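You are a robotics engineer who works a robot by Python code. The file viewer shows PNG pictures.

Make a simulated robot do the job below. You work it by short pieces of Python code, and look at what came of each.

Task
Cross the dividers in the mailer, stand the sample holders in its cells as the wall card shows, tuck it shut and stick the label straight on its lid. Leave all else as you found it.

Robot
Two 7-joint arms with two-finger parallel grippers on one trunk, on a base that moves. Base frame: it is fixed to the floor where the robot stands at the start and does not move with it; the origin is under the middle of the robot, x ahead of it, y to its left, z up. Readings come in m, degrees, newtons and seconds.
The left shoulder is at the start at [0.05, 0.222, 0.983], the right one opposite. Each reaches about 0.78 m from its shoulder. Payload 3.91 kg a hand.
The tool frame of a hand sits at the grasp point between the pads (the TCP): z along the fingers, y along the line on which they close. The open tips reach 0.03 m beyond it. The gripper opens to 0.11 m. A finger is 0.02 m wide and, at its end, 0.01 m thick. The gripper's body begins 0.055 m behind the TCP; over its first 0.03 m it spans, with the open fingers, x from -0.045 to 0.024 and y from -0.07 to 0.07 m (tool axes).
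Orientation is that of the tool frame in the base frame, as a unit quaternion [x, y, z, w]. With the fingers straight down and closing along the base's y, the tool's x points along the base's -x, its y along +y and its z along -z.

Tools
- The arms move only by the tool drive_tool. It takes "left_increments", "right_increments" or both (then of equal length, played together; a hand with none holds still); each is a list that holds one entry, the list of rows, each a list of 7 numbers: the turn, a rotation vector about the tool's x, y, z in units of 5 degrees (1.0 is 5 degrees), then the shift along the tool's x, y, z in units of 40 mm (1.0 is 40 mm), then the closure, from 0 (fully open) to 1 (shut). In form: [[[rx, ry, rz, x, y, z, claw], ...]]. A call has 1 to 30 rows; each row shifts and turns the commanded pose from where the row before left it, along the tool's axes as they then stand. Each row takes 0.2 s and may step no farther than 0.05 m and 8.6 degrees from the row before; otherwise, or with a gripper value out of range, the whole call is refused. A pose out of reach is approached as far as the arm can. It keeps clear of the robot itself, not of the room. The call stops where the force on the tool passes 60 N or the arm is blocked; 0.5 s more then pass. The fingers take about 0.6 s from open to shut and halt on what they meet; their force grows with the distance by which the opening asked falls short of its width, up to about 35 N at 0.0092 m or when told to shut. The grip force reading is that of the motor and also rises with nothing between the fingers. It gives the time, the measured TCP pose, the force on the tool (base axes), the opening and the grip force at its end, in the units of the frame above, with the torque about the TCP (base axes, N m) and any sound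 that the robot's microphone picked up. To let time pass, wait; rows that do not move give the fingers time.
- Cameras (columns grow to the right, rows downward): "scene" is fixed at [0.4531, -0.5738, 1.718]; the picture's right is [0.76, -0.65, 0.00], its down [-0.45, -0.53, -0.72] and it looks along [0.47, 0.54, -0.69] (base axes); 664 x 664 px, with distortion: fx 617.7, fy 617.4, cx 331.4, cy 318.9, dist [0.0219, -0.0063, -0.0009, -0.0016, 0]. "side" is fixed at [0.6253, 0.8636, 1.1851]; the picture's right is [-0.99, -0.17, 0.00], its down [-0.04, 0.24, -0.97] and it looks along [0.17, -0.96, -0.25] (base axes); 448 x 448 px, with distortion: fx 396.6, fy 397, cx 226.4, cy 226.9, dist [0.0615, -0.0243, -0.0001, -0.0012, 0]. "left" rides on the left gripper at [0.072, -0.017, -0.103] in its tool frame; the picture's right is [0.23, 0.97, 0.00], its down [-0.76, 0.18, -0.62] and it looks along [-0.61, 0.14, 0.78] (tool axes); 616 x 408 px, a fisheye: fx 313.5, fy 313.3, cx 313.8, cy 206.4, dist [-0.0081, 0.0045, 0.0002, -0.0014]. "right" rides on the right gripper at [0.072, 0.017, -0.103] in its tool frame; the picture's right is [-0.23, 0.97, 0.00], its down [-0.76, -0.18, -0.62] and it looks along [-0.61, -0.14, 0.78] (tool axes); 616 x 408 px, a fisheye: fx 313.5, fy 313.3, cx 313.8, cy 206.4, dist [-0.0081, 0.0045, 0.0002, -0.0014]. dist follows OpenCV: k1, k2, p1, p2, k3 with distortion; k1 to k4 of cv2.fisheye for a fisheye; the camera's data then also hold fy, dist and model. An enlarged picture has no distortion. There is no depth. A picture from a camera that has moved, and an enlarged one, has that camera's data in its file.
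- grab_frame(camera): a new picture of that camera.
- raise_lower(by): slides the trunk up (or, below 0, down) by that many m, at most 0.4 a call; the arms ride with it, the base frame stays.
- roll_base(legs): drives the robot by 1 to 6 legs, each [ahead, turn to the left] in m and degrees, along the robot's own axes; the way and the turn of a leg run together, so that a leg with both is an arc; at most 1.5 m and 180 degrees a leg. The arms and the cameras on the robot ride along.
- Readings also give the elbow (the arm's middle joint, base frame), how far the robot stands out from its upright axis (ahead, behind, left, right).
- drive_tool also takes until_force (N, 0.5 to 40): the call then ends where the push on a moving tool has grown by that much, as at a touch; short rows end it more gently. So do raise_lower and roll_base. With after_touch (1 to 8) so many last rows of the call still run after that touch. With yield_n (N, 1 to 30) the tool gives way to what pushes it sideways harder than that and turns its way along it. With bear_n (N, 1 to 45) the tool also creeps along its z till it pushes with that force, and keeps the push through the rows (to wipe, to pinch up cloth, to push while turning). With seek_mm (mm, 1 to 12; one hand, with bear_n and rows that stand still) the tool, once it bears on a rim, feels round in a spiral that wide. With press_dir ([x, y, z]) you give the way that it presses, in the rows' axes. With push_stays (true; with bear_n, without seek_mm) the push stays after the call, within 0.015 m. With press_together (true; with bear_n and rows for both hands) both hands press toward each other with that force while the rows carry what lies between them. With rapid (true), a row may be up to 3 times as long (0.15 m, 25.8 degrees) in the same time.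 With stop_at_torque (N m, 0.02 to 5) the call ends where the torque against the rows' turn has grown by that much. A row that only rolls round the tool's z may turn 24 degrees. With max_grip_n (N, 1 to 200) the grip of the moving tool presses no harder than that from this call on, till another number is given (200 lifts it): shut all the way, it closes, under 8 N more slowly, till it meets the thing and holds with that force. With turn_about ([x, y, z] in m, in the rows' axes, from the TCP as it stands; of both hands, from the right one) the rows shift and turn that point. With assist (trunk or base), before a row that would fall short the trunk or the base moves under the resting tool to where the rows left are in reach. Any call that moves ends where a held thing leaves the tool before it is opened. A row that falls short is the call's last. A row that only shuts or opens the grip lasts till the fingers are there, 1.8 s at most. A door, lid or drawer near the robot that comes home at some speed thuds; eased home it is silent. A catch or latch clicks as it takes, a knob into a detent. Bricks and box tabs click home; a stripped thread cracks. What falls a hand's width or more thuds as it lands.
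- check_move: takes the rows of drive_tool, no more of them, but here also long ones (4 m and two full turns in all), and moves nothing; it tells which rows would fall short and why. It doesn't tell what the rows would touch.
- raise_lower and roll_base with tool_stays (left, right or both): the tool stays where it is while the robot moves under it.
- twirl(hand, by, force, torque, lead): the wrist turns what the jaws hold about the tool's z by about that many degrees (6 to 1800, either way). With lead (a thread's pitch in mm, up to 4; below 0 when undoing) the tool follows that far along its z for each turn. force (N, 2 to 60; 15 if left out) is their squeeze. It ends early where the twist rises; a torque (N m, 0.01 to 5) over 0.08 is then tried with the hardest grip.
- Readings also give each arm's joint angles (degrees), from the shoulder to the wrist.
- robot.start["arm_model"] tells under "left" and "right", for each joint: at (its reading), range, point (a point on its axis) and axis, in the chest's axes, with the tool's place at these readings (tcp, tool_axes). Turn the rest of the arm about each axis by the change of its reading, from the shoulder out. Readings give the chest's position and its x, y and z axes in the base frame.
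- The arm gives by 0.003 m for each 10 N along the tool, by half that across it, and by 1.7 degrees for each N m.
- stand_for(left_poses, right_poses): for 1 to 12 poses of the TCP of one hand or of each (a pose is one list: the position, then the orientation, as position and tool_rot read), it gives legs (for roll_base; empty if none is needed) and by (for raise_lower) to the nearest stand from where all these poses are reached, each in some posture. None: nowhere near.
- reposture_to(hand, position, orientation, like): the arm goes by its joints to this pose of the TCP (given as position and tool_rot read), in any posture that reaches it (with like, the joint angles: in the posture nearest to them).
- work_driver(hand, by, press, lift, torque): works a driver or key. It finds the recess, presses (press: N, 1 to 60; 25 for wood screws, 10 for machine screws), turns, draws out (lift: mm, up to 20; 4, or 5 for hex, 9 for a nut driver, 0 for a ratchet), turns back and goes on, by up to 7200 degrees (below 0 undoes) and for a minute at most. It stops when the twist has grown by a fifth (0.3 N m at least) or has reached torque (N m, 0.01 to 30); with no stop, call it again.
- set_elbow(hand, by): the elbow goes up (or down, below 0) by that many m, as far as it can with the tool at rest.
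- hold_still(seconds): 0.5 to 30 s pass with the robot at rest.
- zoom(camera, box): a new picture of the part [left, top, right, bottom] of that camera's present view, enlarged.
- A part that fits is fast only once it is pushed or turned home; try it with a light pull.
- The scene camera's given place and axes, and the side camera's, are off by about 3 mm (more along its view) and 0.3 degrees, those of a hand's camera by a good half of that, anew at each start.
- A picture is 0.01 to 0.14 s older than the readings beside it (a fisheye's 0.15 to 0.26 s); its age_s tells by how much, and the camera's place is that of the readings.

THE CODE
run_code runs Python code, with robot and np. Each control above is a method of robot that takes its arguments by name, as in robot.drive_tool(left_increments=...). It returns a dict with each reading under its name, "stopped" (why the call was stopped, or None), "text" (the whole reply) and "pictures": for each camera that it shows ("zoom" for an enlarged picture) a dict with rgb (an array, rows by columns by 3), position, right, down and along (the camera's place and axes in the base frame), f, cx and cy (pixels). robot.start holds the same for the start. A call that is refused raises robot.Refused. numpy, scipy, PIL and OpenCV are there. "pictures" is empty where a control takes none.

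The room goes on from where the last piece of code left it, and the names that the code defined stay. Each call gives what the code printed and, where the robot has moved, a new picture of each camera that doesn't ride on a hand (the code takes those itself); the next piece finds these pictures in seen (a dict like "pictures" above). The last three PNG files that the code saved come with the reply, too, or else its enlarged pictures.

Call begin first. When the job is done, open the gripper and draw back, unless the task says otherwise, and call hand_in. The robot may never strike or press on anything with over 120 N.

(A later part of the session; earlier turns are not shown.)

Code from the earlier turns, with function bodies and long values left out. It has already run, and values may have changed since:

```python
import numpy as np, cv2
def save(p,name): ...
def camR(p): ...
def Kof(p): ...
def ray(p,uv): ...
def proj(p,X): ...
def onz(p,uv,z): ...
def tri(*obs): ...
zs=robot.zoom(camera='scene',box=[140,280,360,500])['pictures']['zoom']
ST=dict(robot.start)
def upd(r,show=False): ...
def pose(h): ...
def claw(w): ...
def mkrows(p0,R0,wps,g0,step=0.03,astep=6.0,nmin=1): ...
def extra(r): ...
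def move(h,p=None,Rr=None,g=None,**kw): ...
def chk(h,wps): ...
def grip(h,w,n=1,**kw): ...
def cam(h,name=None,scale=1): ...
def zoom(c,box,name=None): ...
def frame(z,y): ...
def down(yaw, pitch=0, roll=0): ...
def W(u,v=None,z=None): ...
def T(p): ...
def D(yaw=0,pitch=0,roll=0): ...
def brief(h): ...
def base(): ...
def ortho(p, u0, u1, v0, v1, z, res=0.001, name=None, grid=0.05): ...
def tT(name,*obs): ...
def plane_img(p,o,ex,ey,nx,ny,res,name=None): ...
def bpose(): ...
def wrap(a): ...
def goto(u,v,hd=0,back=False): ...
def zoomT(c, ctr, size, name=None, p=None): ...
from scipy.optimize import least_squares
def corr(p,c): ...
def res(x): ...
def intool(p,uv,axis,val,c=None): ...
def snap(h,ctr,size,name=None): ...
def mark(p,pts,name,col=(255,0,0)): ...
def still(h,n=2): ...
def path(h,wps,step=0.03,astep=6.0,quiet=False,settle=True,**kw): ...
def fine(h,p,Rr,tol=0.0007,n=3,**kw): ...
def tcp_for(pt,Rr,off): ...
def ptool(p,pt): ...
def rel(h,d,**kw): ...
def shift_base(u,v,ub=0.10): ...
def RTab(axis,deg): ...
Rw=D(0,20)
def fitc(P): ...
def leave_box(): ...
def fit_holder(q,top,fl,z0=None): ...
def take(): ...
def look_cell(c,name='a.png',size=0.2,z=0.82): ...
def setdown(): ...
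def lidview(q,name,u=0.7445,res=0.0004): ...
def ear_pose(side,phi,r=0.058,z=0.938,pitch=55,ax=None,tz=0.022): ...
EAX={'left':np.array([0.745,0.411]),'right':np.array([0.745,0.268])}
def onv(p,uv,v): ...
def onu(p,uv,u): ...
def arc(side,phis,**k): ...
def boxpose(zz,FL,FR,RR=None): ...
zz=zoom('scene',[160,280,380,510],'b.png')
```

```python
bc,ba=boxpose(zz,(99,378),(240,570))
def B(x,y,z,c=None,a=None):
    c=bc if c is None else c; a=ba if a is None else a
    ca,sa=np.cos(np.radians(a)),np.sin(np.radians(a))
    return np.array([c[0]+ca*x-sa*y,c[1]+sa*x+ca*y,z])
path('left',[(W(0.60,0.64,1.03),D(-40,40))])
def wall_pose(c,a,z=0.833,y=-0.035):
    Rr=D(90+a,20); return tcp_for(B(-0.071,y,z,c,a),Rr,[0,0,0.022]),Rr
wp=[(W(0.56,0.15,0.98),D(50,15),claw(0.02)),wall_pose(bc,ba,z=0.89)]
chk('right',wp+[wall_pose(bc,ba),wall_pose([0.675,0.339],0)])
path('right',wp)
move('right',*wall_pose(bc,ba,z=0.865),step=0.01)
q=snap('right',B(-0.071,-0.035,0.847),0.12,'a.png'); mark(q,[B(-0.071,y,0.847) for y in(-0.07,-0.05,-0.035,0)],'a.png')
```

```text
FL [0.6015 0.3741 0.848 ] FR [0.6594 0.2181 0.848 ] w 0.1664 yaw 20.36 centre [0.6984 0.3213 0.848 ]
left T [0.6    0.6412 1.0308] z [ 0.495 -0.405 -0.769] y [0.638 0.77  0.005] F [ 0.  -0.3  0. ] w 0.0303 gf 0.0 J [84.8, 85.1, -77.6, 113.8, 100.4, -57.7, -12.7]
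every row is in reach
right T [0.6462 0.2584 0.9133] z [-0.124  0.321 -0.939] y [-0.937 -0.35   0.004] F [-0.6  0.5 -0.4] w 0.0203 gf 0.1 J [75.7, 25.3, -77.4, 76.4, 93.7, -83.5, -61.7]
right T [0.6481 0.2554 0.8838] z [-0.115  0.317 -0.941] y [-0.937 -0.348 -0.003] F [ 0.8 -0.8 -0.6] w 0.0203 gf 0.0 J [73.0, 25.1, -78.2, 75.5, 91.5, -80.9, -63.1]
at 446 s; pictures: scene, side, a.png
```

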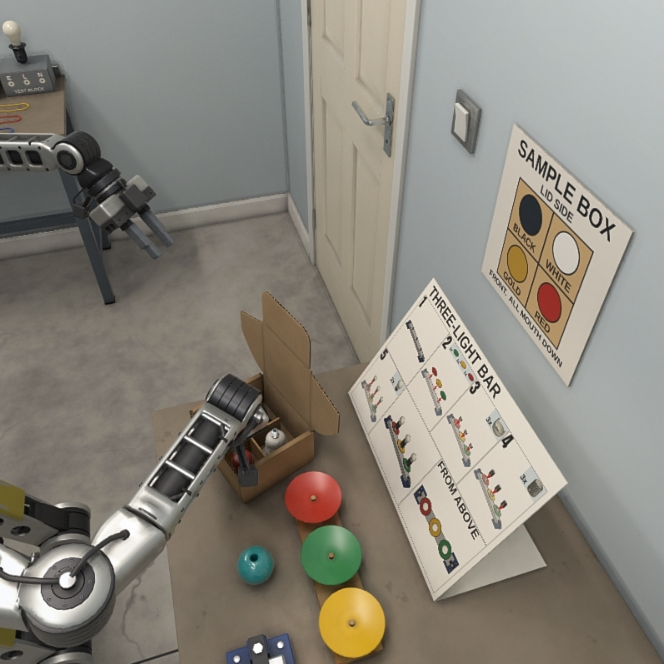

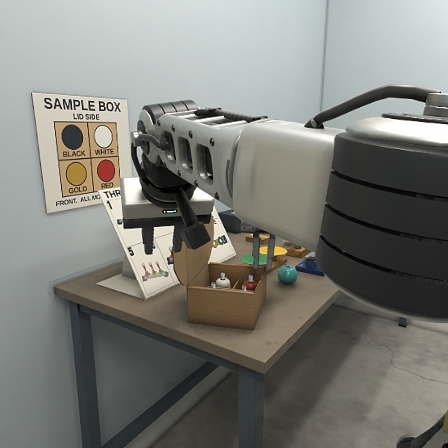

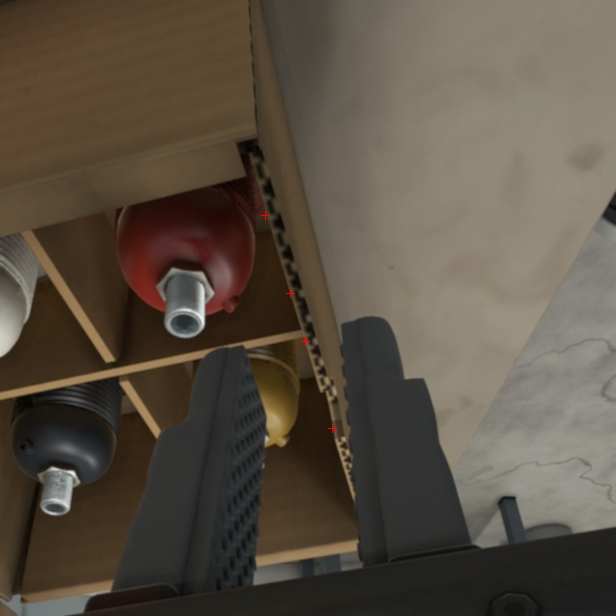

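```python
bc=bc+np.array([-0.0012,-0.0004,0])
move('right',*wall_pose(bc,ba,z=0.835),step=0.006,until_force=3)
grip('right',0.008); grip('right',0.0,max_grip_n=20)
c1=np.array([0.675,0.339,0.848])
path('right',[wall_pose(bc+(c1-bc)*t,ba*(1-t),z=0.835) for t in np.linspace(0.1,1,10)],until_force=8)
zz=zoom('scene',[140,280,360,500],'b.png');
zoom('side',[150,150,310,345],'c.png');
```

```text
right T [0.6454 0.2557 0.8544] z [-0.115  0.317 -0.941] y [-0.937 -0.348 -0.003] F [ 0.3 -0.5  0.6] w 0.0203 gf 0.0 J [70.2, 24.9, -79.0, 74.7, 89.7, -78.3, -64.3]
right T [0.6455 0.2557 0.854 ] z [-0.115  0.317 -0.941] y [-0.937 -0.348 -0.003] F [ 0.7 -1.  -0.7] w 0.0082 gf 0.1 J [70.1, 24.9, -79.0, 74.6, 89.7, -78.3, -64.3]
right T [0.6455 0.2557 0.854 ] z [-0.116  0.32  -0.94 ] y [-0.938 -0.346 -0.002] F [-0.1  0.7  0.2] w 0.0027 gf 20.8 J [70.1, 24.9, -79.0, 74.6, 89.7, -78.3, -64.2]
right T [0.6044 0.2966 0.8574] z [ 0.002  0.342 -0.94 ] y [-1.     0.005  0.   ] F [-0.   1.7 -1.9] w 0.0027 gf 21.8 J [69.0, 26.8, -81.8, 91.0, 80.8, -71.1, -28.6]
at 452 s; pictures: scene, side, b.png, c.png
```

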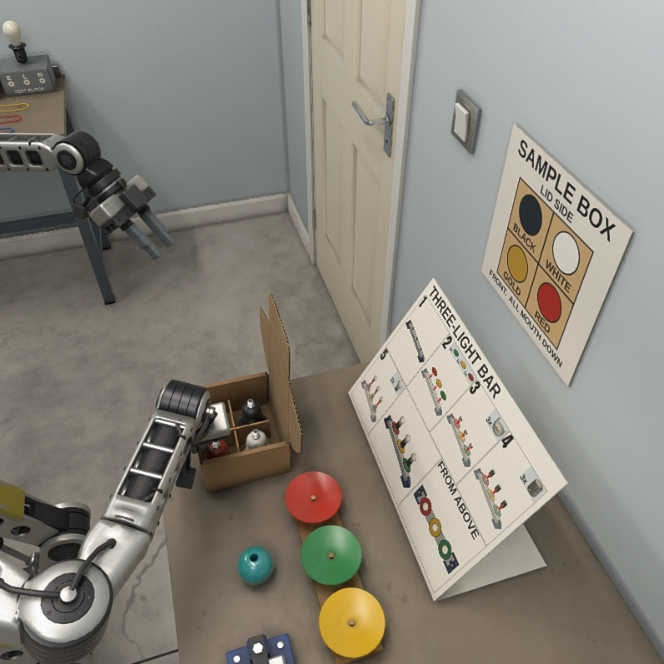

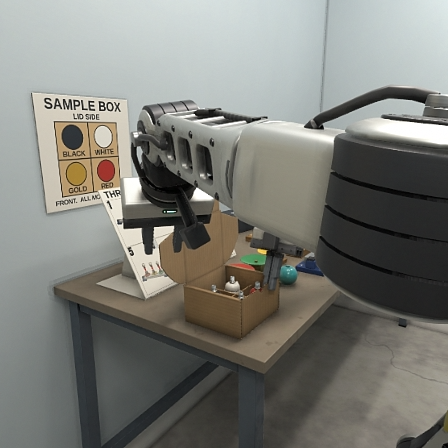

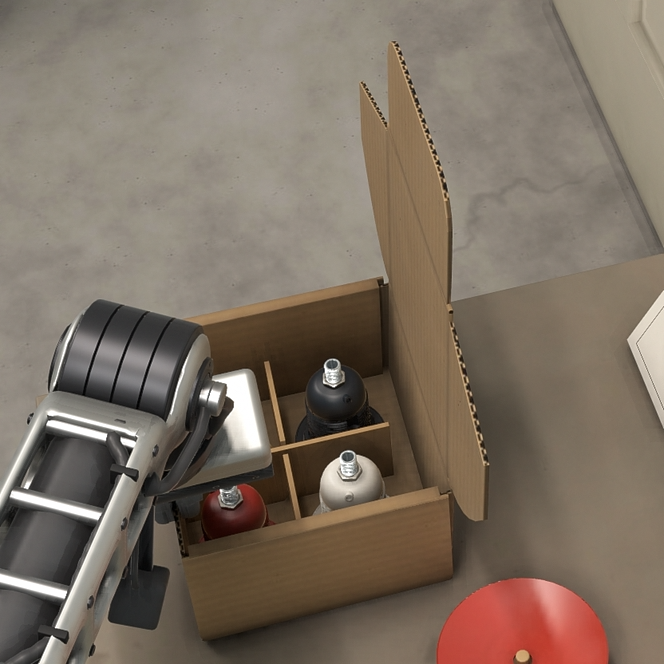

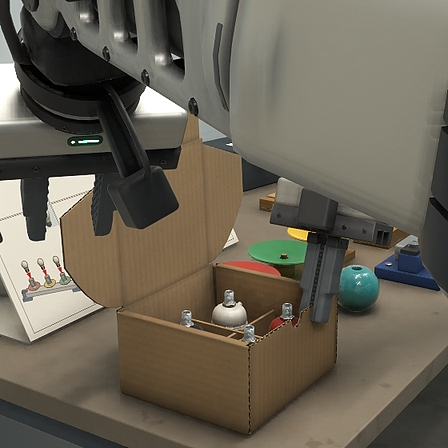

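```python
rel('right',[0,0,-0.003],until_force=4)
grip('right',0.016)
rel('right',[0,-0.01,0.05],step=0.012)
path('right',[(W(0.62,0.30,0.95),D(45,5),0.0),(W(0.675,0.325,0.95),D(0,-3),0.0)])
q=snap('right',[0.675,0.339,0.82],0.24,'a.png')
ortho(q,0.58,0.78,0.24,0.44,0.815,0.00025,'c.png',grid=0.02);
path('right',[(W(0.60,0.26,1.0),Rw),(W(0.56,0.08,1.02),Rw)])
zz=zoom('scene',[140,280,360,500],'b.png');
```

```text
right T [0.6036 0.2957 0.8554] z [ 0.003  0.343 -0.94 ] y [-1.     0.001 -0.003] F [-1.3 -0.5  2.6] w 0.0027 gf 21.3 J [68.8, 26.8, -81.9, 91.0, 80.5, -70.9, -28.7]
right T [0.6032 0.2955 0.8548] z [ 0.003  0.343 -0.94 ] y [-1.     0.001 -0.003] F [-0.4  0.6 -0.5] w 0.0168 gf 0.1 J [68.7, 26.8, -81.9, 91.0, 80.4, -70.8, -28.7]
right T [0.6033 0.2853 0.9058] z [ 0.003  0.343 -0.94 ] y [-1.     0.001 -0.003] F [ 0.7  0.1 -0.8] w 0.0168 gf 0.1 J [72.9, 29.2, -78.5, 94.9, 84.2, -76.1, -27.3]
right T [0.6766 0.3256 0.9485] z [-0.059 -0.    -0.998] y [ 0.001  1.    -0.   ] F [0.6 0.5 0.1] w 0.1102 gf 0.1 J [84.7, 1.9, -81.0, 55.1, 83.4, -96.3, 52.6]
right T [0.556  0.0794 1.0201] z [ 0.343  0.008 -0.939] y [-0.006  1.     0.006] F [ 0.6 -0.3 -0.6] w 0.1102 gf 0.0 J [85.2, 65.4, -73.2, 127.1, 78.4, -90.8, 59.8]
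at 461 s; pictures: scene, side, a.png, c.png, b.png
```

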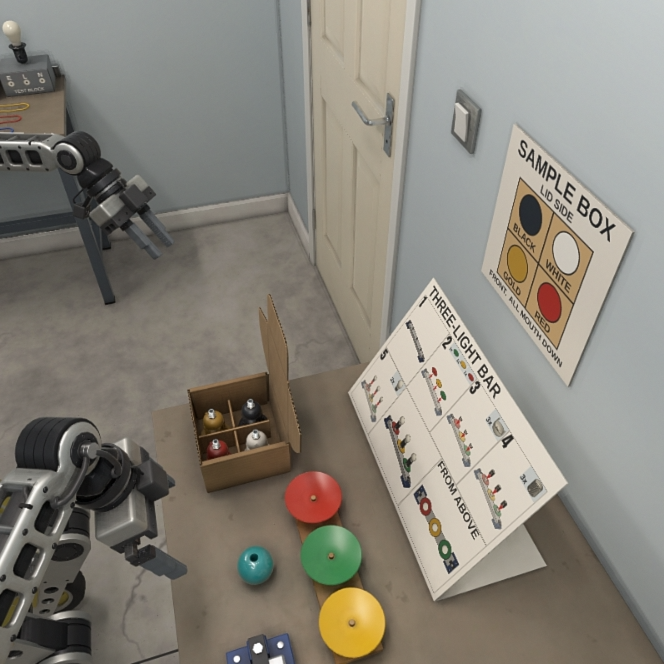

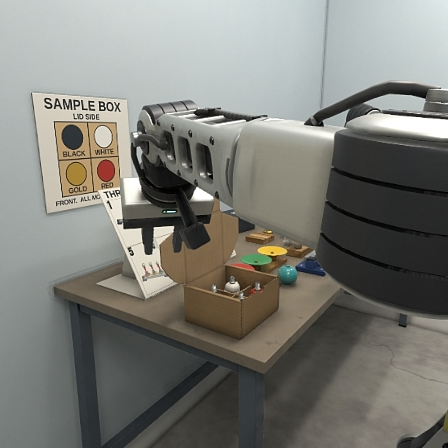

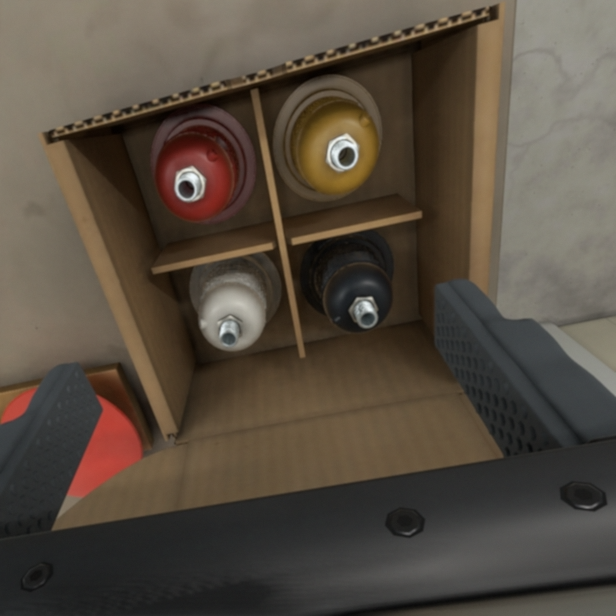

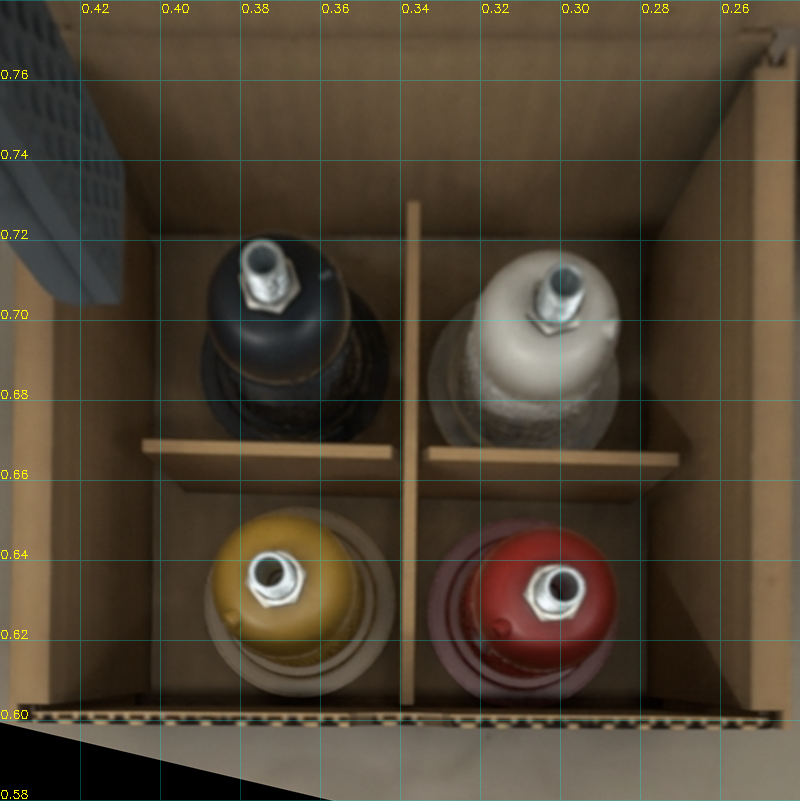

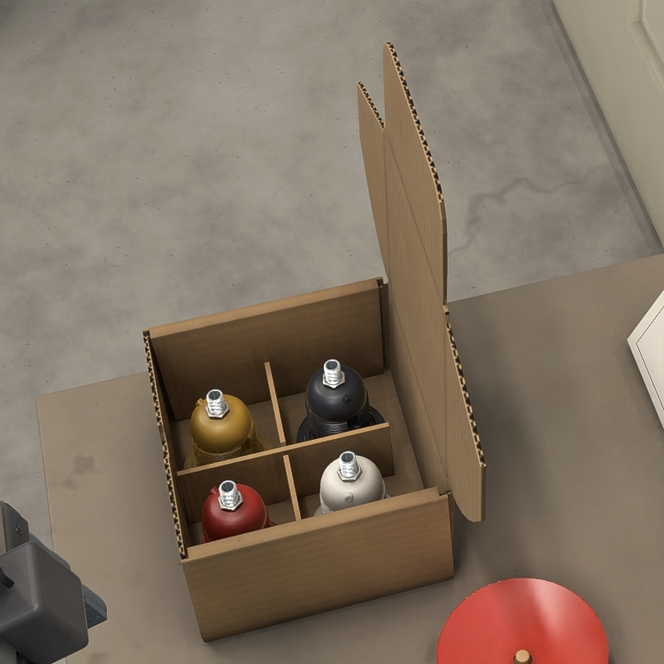

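```python
bc,ba=boxpose(zz,(143,331),(181,560))
r=upd(robot.roll_base(legs=[[0.03,0]])); r=upd(robot.raise_lower(by=0.03)); base()
def hold_pose(side,u=0.757,z=1.047,dv=0.035,pitch=25,up=0.0):
    s=1 if side=='right' else -1
    Rr=D(90*s,pitch); return tcp_for([u,0.3395-s*dv,z],Rr,[0,0,0.02+up]),Rr
wp=[(W(0.62,0.14,1.10),D(55,22),claw(0.035)),hold_pose('right',up=0.06)]
chk('right',wp+[hold_pose('right'),hold_pose('right',u=0.746)])
path('right',wp)
q=snap('right',[0.755,0.31,1.03],0.14,'a.png'); mark(q,[[0.757,v,1.064] for v in(0.30,0.34,0.38)]+[[0.754,0.2735,0.988]],'a.png')
```

```text
FL [0.6044 0.4234 0.848 ] FR [0.6039 0.2577 0.848 ] w 0.1657 yaw -0.15 centre [0.6766 0.3404 0.848 ]
base T [0.1793 0.3205] hd 0.0 chest z 1.1745 out [0.486, 0.293, 0.578, 0.549] t 462.9
every row is in reach
right T [0.7581 0.2703 1.1204] z [-0.007  0.425 -0.905] y [-1.    -0.006  0.005] F [-0.1  0.5 -0.1] w 0.0348 gf 0.1 J [93.1, 13.0, -67.7, 49.3, 97.6, -94.4, -51.3]
at 467 s; pictures: scene, side, a.png
```

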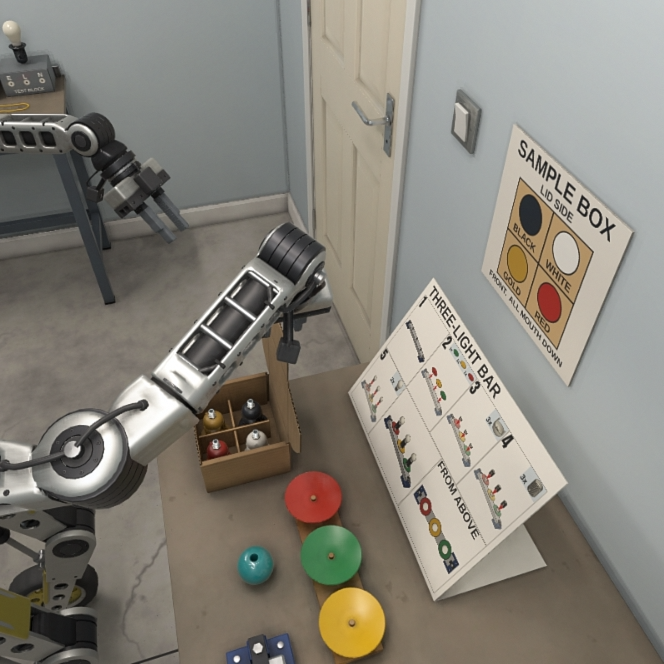

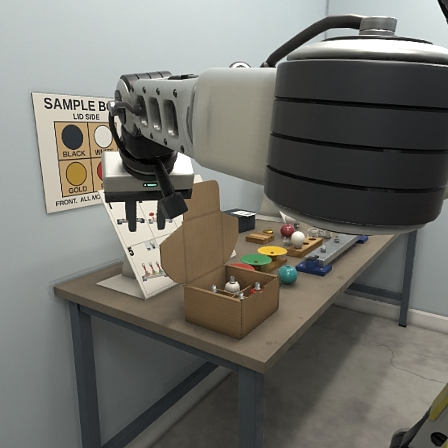

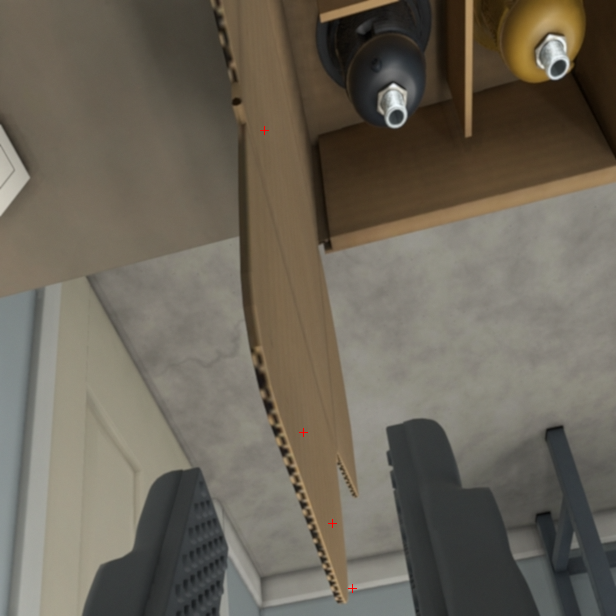

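```python
print(T(onz(q,[(284,445),(310,520),(340,598)],1.064)))
move('right',*hold_pose('right',u=0.7605,up=0.03),step=0.01)
move('right',*hold_pose('right',u=0.7605),step=0.008,until_force=3)
grip('right',0.008); grip('right',0.0,max_grip_n=35)
move('right',*hold_pose('right',u=0.745),step=0.003,until_force=4)
zz=zoom('scene',[140,280,360,500],'b.png');
EAX['left']=np.array([0.7485,0.412])
path('left',[ear_pose('left',0,r=0.11,z=0.975)])
q=snap('left',[0.745,0.46,0.92],0.2,'a.png')
mark(q,[[0.7485,0.4845,0.955],[0.7485,0.4845,0.91],[0.7485,0.412,0.981],[0.7485,0.412,0.849],[0.6045,0.415,0.847]],'a.png')
```

```text
[[0.7624 0.303  1.064 ]
 [0.7627 0.3365 1.064 ]
 [0.7621 0.3855 1.064 ]]
right T [0.7591 0.2846 1.0918] z [ 0.004  0.423 -0.906] y [-1.     0.003 -0.003] F [ 0.5  0.3 -0.1] w 0.0348 gf 0.0 J [91.0, 12.8, -70.8, 51.3, 97.8, -90.0, -50.2]
right T [0.7609 0.2961 1.0646] z [ 0.004  0.423 -0.906] y [-1.     0.003 -0.003] F [-0.1  1.2 -0.4] w 0.0348 gf 0.1 J [88.4, 11.5, -71.2, 51.3, 96.3, -87.3, -50.2]
right T [0.761  0.2962 1.0645] z [ 0.004  0.423 -0.906] y [-1.     0.003 -0.003] F [ 0.5  0.2 -0.1] w 0.0101 gf 0.0 J [88.4, 11.5, -71.2, 51.3, 96.2, -87.3, -50.2]
right T [0.7609 0.2961 1.0644] z [ 0.003  0.421 -0.907] y [-1.     0.001 -0.003] F [ 0.4 -0.2 -0.4] w 0.0023 gf 35.3 J [88.4, 11.5, -71.2, 51.2, 96.3, -87.4, -50.2]
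right T [0.7449 0.2945 1.065 ] z [ 0.008  0.421 -0.907] y [-1.     0.005 -0.006] F [0.7 0.3 0.4] w 0.0023 gf 34.7 J [87.3, 14.9, -70.9, 59.1, 95.9, -86.8, -46.0]
left T [0.7482 0.5403 0.9898] z [-0.008 -0.823 -0.568] y [ 1.    -0.009 -0.002] F [-0.5 -1.2  0.4] w 0.0303 gf 0.0 J [73.2, 40.5, -72.0, 51.4, 131.2, -81.2, -87.0]
at 475 s; pictures: scene, side, b.png, a.png
```

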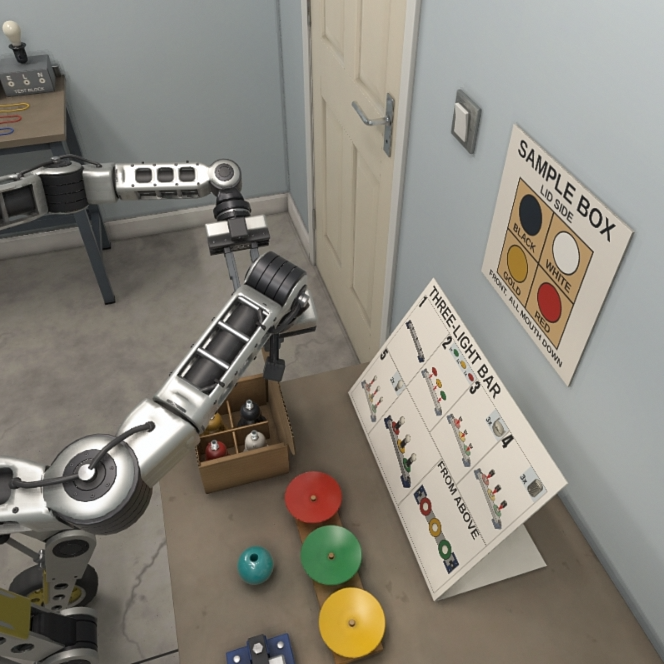

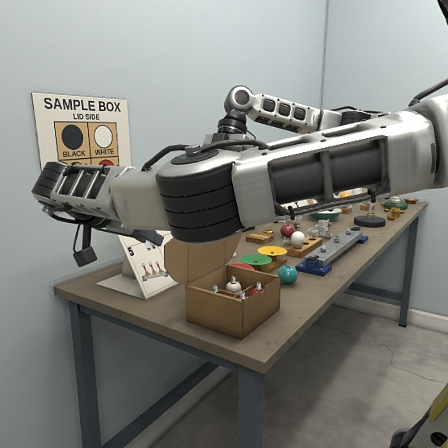

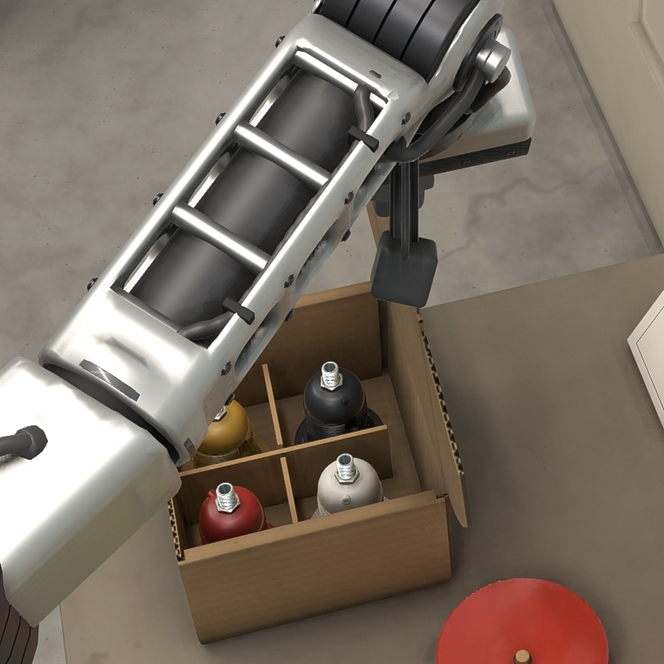

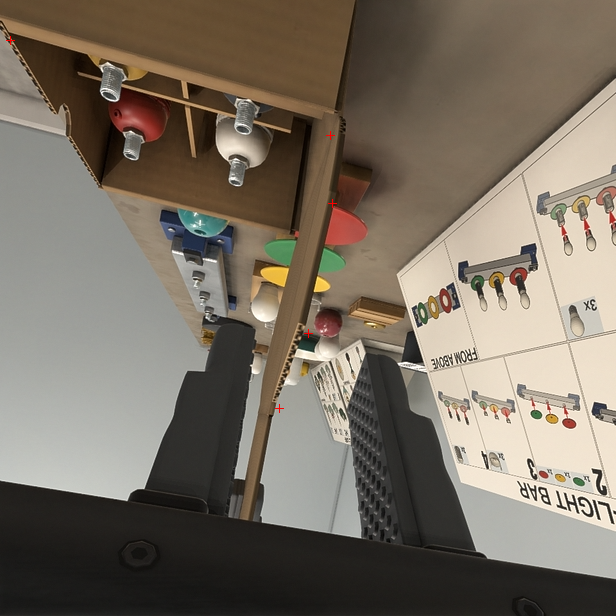

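```python
EAX['left']=np.array([0.746,0.412])
path('left',[ear_pose('left',0,r=0.08,z=0.953),ear_pose('left',0,r=0.052,z=0.935)],step=0.008,until_force=3)
grip('left',0.006)
path('left',arc('left',range(5,61,5)),until_force=7)
print(ST['left_torque'],ST['right_torque'],T(ST['right_wrist_force']))
zoom('scene',[160,260,360,500],'b.png');
q=snap('left',[0.72,0.42,0.91],0.2,'a.png')
```

```text
left T [0.7466 0.4805 0.9449] z [ 0.005 -0.817 -0.577] y [1.    0.005 0.001] F [ 0.3 -0.1  0. ] w 0.0303 gf 0.1 J [69.5, 36.6, -74.4, 55.9, 129.8, -71.1, -84.9]
left T [0.7451 0.4817 0.946 ] z [ 0.005 -0.817 -0.577] y [1.    0.005 0.001] F [ 0.3  0.1 -0.4] w 0.0071 gf 0.3 J [69.4, 36.9, -74.4, 56.3, 129.8, -70.9, -84.8]
left T [0.6872 0.4475 0.9482] z [ 0.709 -0.405 -0.577] y [0.496 0.868 0.001] F [ 0.4  0.7 -0.1] w 0.0071 gf 0.5 J [62.5, 53.3, -81.5, 116.4, 28.2, -43.0, 53.1]
[0.0, -0.06, 0.0] [-0.08, 0.03, 0.08] [ 0.5144 -1.6326  0.2   ]
at 482 s; pictures: scene, side, b.png, a.png
```

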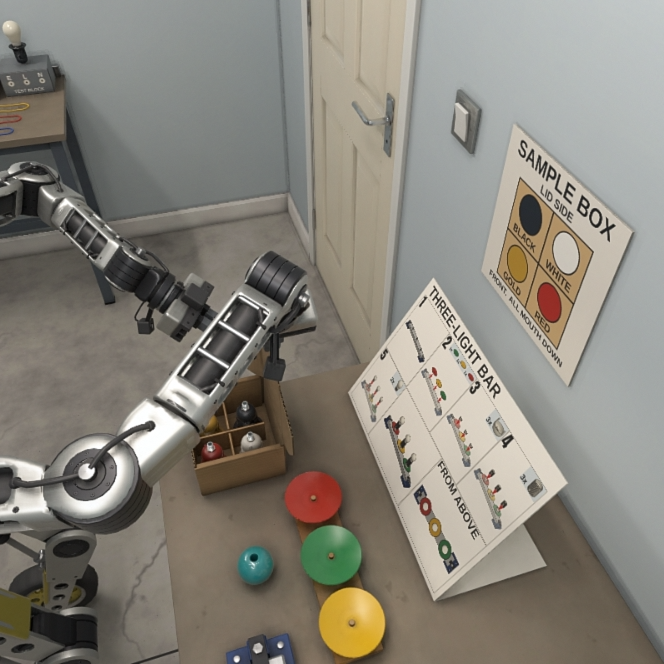

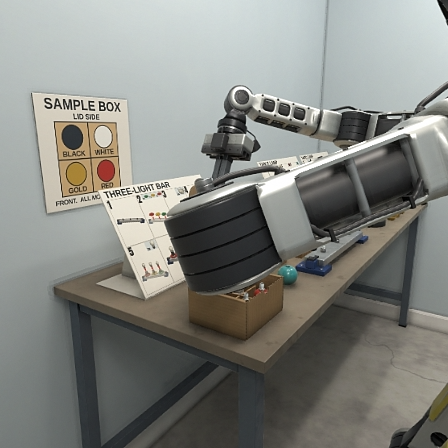

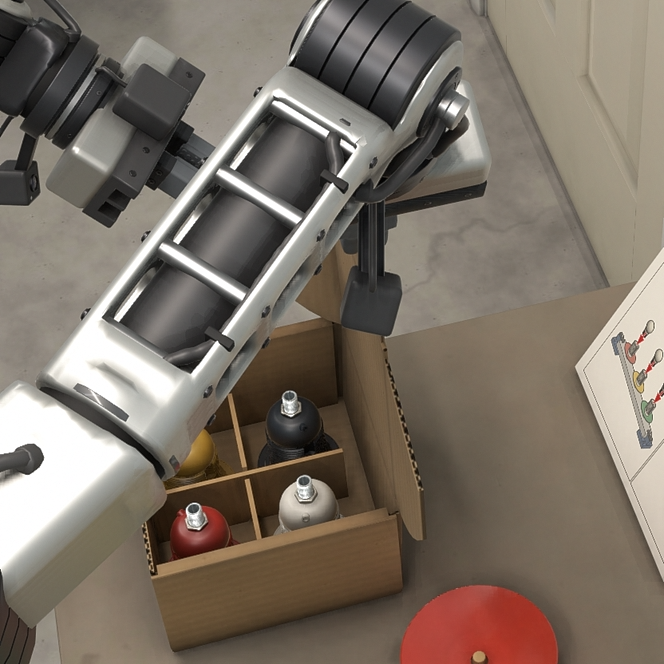

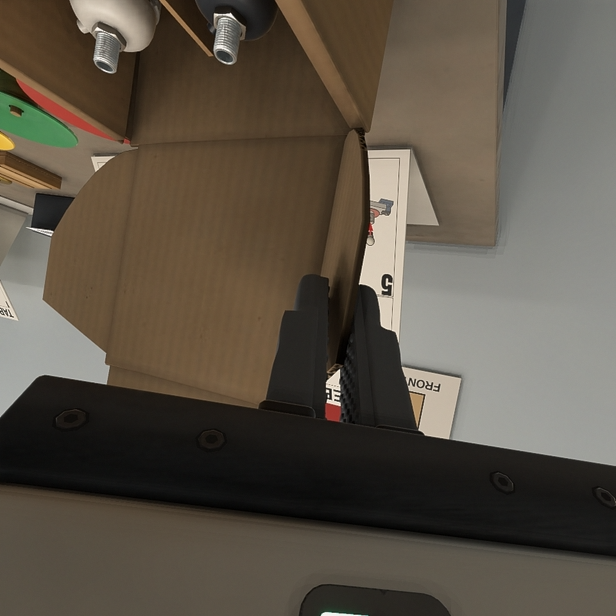

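```python
chk('left',arc('left',range(65,141,5)))
path('left',arc('left',range(65,126,5)),until_force=7)
print(ST['left_torque'],ST['right_torque'],T(ST['right_wrist_force']),T(ST['left_elbow']))
q=snap('left',[0.72,0.38,0.92],0.2,'a.png')
zoom('side',[130,130,330,345],'b.png');
```

```text
every row is in reach
left T [0.6877 0.3706 0.9481] z [ 0.67   0.469 -0.575] y [-0.574  0.819 -0.001] F [-0.2  1.2 -0.7] w 0.0071 gf 0.8 J [57.8, 6.4, -76.0, 91.1, 2.3, -114.0, 96.0]
[0.04, 0.01, -0.03] [-0.12, -0.02, 0.04] [ 0.7881 -1.5096  0.1   ] [0.487  0.5603 1.0209]
at 486 s; pictures: scene, side, a.png, b.png
```

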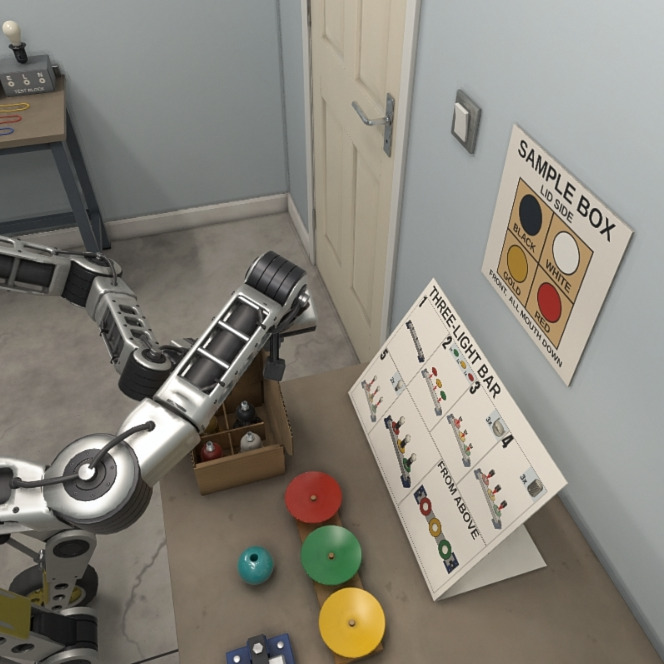

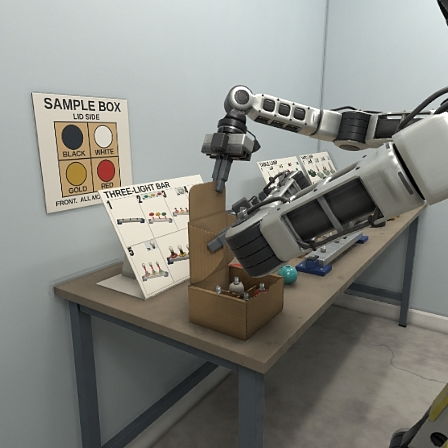

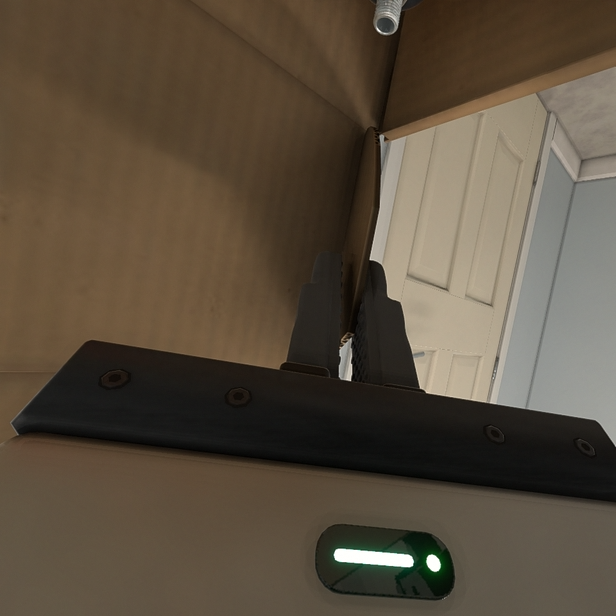

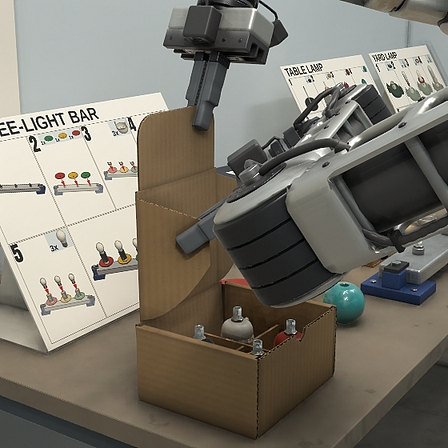

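```python
path('left',arc('left',range(120,99,-5)),until_force=7)
grip('left',0.07)
q=snap('left',[0.72,0.40,0.92],0.2,'a.png')
zoom('side',[130,130,330,345],'b.png');
```

```text
left T [0.6777 0.4009 0.9478] z [ 0.809  0.136 -0.572] y [-0.169  0.986 -0.004] F [0.7 0.9 0.2] w 0.007 gf 0.0 J [57.2, 25.7, -78.6, 112.2, 5.9, -95.4, 85.1]
left T [0.6779 0.4006 0.948 ] z [ 0.809  0.136 -0.572] y [-0.169  0.986 -0.004] F [ 0.2  0.5 -0.1] w 0.0703 gf 0.0 J [57.2, 25.7, -78.5, 112.2, 5.9, -95.4, 85.1]
at 489 s; pictures: scene, side, a.png, b.png
```

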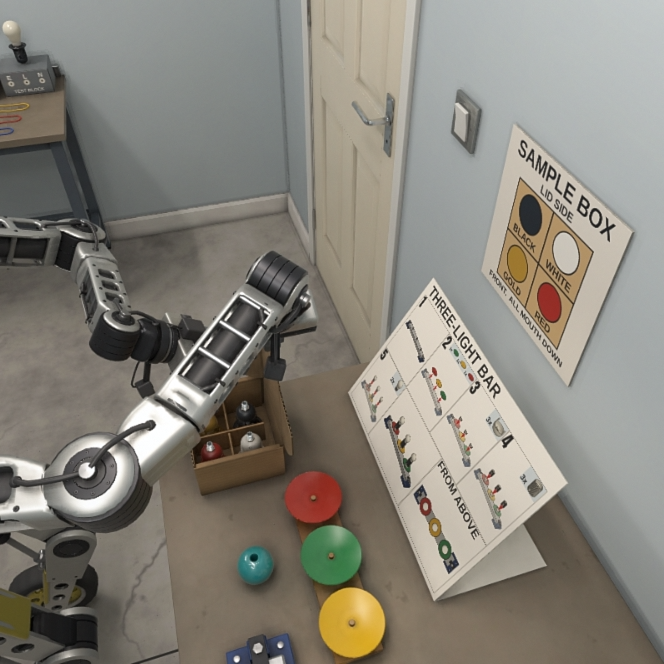

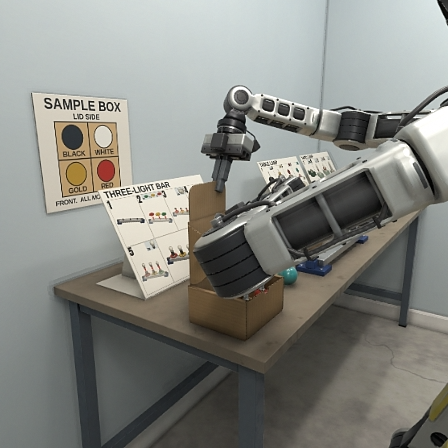

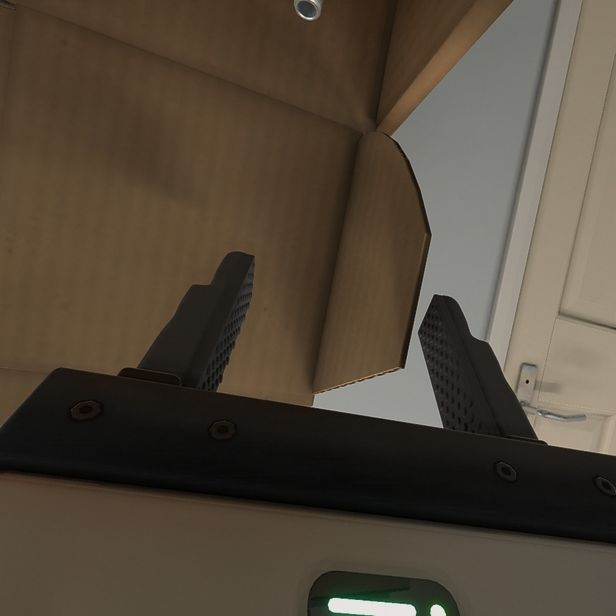

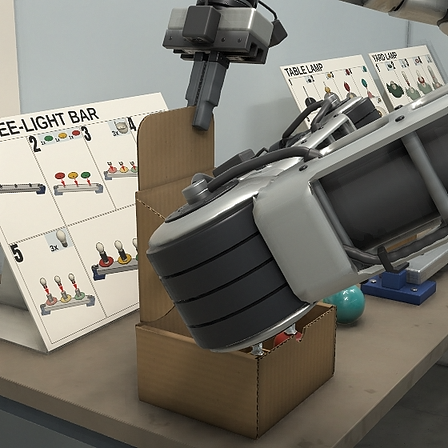

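```python
def ear_angle(q,ct,cb,tt,tb,side,u=0.7445):
    a=onu(q,ct,u); b=onu(q,cb,u); print('crease',a,b)
    s=1 if side=='left' else -1
    def f(x):
        ph=np.radians(x[0]); o=[]
        for uv,z in((tt,0.955),(tb,0.910)):
            t=(z-0.849)/(0.981-0.849); c=b+(a-b)*t; c[2]=z+x[1]
            o+=list(proj(q,W(c+0.072*np.array([-np.sin(ph),s*np.cos(ph),0])))-uv)
        return o
    r=least_squares(f,[90,0],x_scale=[1,0.001]); print('angle',r.x,r.fun.round(1))
ear_angle(q,(315,392),(362,133),(404,368),(430,235),'left')
```

```text
crease [0.7445 0.4122 0.9776] [0.7445 0.4112 0.8445]
angle [81.0994 -0.002 ] [ 0.3 -1.7 -0.6  1.6]
at 489 s; pictures: none, as the robot has not moved
```

```python
def refold(side,top,back=100):
    grip(side,0.02); grip(side,0.007)
    path(side,arc(side,list(np.arange(back+5,top,5))+[top]),until_force=7)
    print(ST[side+'_torque'],T(ST[side+'_elbow']))
    path(side,arc(side,list(np.arange(top-5,back,-5))+[back]),until_force=7)
    grip(side,0.07)
refold('left',132)
q=snap('left',[0.72,0.40,0.92],0.2,'a.png')
```

```text
left T [0.6778 0.4008 0.9479] z [ 0.809  0.138 -0.572] y [-0.17   0.986 -0.002] F [ 0.4 -0.   0.6] w 0.0195 gf 0.1 J [57.2, 25.7, -78.5, 112.2, 5.9, -95.4, 85.1]
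left T [0.6778 0.4008 0.9478] z [ 0.809  0.138 -0.572] y [-0.17   0.986 -0.002] F [-0.1  1.  -0.8] w 0.0075 gf 0.3 J [57.2, 25.7, -78.5, 112.2, 5.9, -95.4, 85.0]
left T [0.6941 0.3651 0.9467] z [ 0.605  0.558 -0.568] y [-0.678  0.735  0.001] F [-0.5  1.8 -0.4] w 0.0076 gf 0.5 J [68.8, 2.9, -87.6, 82.8, 18.7, -115.2, 111.0]
[0.03, -0.01, -0.01] [0.5103 0.5409 1.0666]
left T [0.6774 0.3999 0.949 ] z [ 0.809  0.132 -0.573] y [-0.164  0.986 -0.004] F [-0.4 -0.3  0. ] w 0.0075 gf 0.2 J [72.1, 26.5, -94.6, 112.5, 15.7, -92.7, 98.6]
left T [0.6776 0.3998 0.9489] z [ 0.807  0.134 -0.575] y [-0.165  0.986 -0.002] F [ 0.5  0.1 -0.2] w 0.07 gf 0.1 J [72.1, 26.5, -94.6, 112.4, 15.7, -92.7, 98.5]
at 495 s; pictures: scene, side, a.png
```

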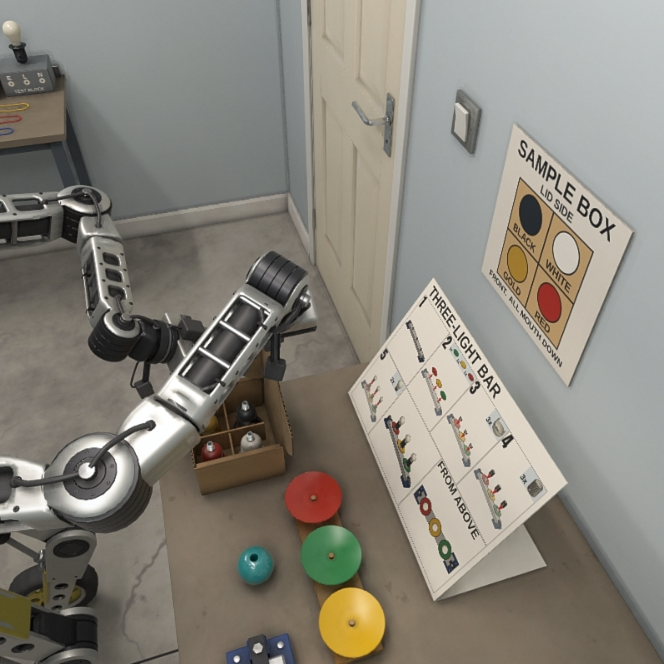

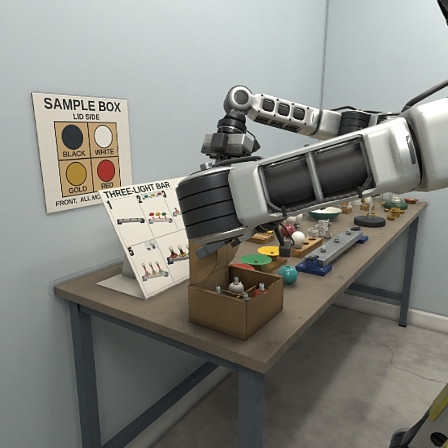

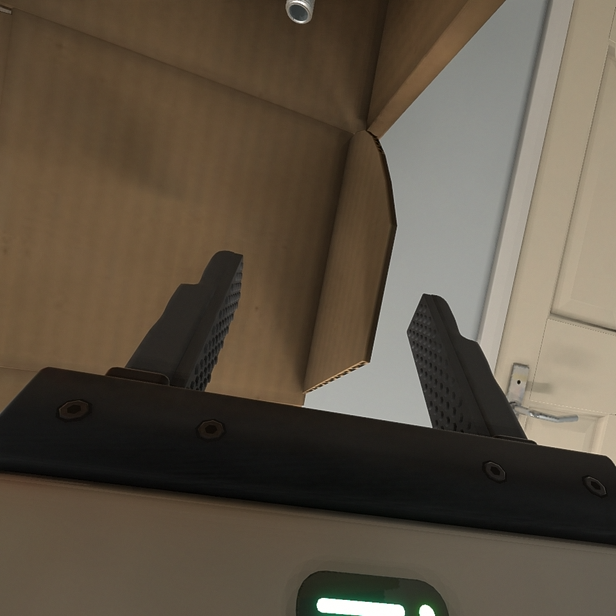

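```python
ear_angle(q,(305,391),(353,133),(368,361),(395,226),'left')
path('left',[ear_pose('left',100,r=0.13,z=0.99),(W(0.58,0.55,1.06),D(-30,30))],step=0.02)
grip('right',0.03)
move('right',*hold_pose('right',u=0.745,up=0.065),step=0.012)
path('right',[(W(0.62,0.10,1.10),D(50,35))])
zz=zoom('scene',[140,280,360,500],'b.png');
```

```text
crease [0.7445 0.4106 0.9778] [0.7445 0.4097 0.8456]
angle [89.3177 -0.0016] [ 0.4 -0.1 -0.4  0.1]
left T [0.5809 0.5503 1.0608] z [ 0.434 -0.253 -0.865] y [ 0.497  0.868 -0.004] F [ 0.4 -0.2  0.3] w 0.07 gf 0.1 J [84.5, 74.5, -72.3, 131.7, 83.1, -73.5, 28.9]
right T [0.7453 0.2947 1.0653] z [-0.002  0.42  -0.907] y [-1.     0.     0.003] F [-1.2 -0.3 -0.2] w 0.0303 gf 0.0 J [87.7, 14.4, -70.7, 57.8, 96.4, -87.7, -46.5]
right T [0.7445 0.2682 1.1258] z [-0.002  0.42  -0.907] y [-1.     0.     0.003] F [ 0.4 -0.2 -0.2] w 0.0303 gf 0.0 J [92.6, 16.2, -68.0, 56.4, 98.5, -93.9, -47.2]
right T [0.6208 0.1016 1.0972] z [ 0.372  0.44  -0.817] y [-0.767  0.642 -0.004] F [0.7 0.2 0.7] w 0.0303 gf 0.0 J [79.6, 69.2, -62.3, 117.3, 96.2, -72.4, -2.3]
at 503 s; pictures: scene, side, b.png
```

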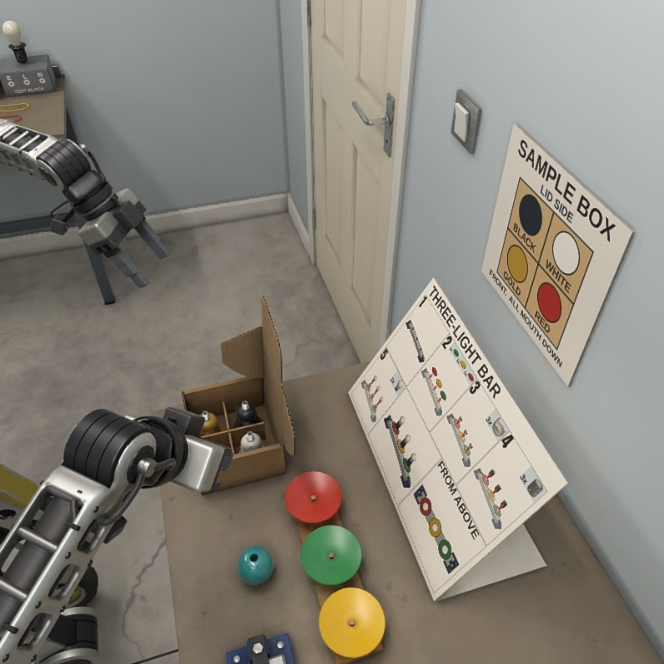

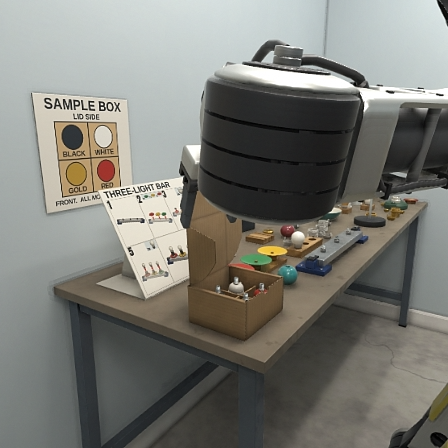

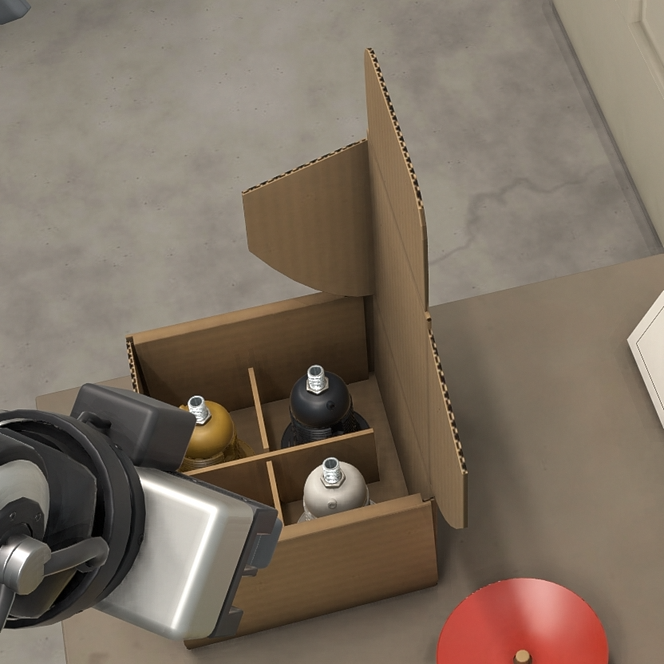

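```python
wp=[(W(0.64,0.52,1.12),D(-60,24),claw(0.035)),hold_pose('left',u=0.749,up=0.06)]
chk('left',wp+[hold_pose('left',u=0.749)])
path('left',wp)
q=snap('left',[0.749,0.37,1.03],0.14,'a.png'); mark(q,[[0.749,v,1.064] for v in(0.30,0.34,0.38)],'a.png')
EAX['right']=np.array([0.746,0.267])
chk('right',[ear_pose('right',0,r=0.11,z=0.975)]+[ear_pose('right',p,r=0.052,z=0.935) for p in(0,30,60,90,110,132)]);
```

```text
every row is in reach
left T [0.7489 0.4094 1.119 ] z [-0.003 -0.421 -0.907] y [ 1.    -0.001 -0.003] F [-0.4 -0.2 -0.4] w 0.0355 gf 0.0 J [94.0, 20.8, -71.7, 56.8, 102.3, -93.5, -50.6]
every row is in reach
at 506 s; pictures: scene, side, a.png
```

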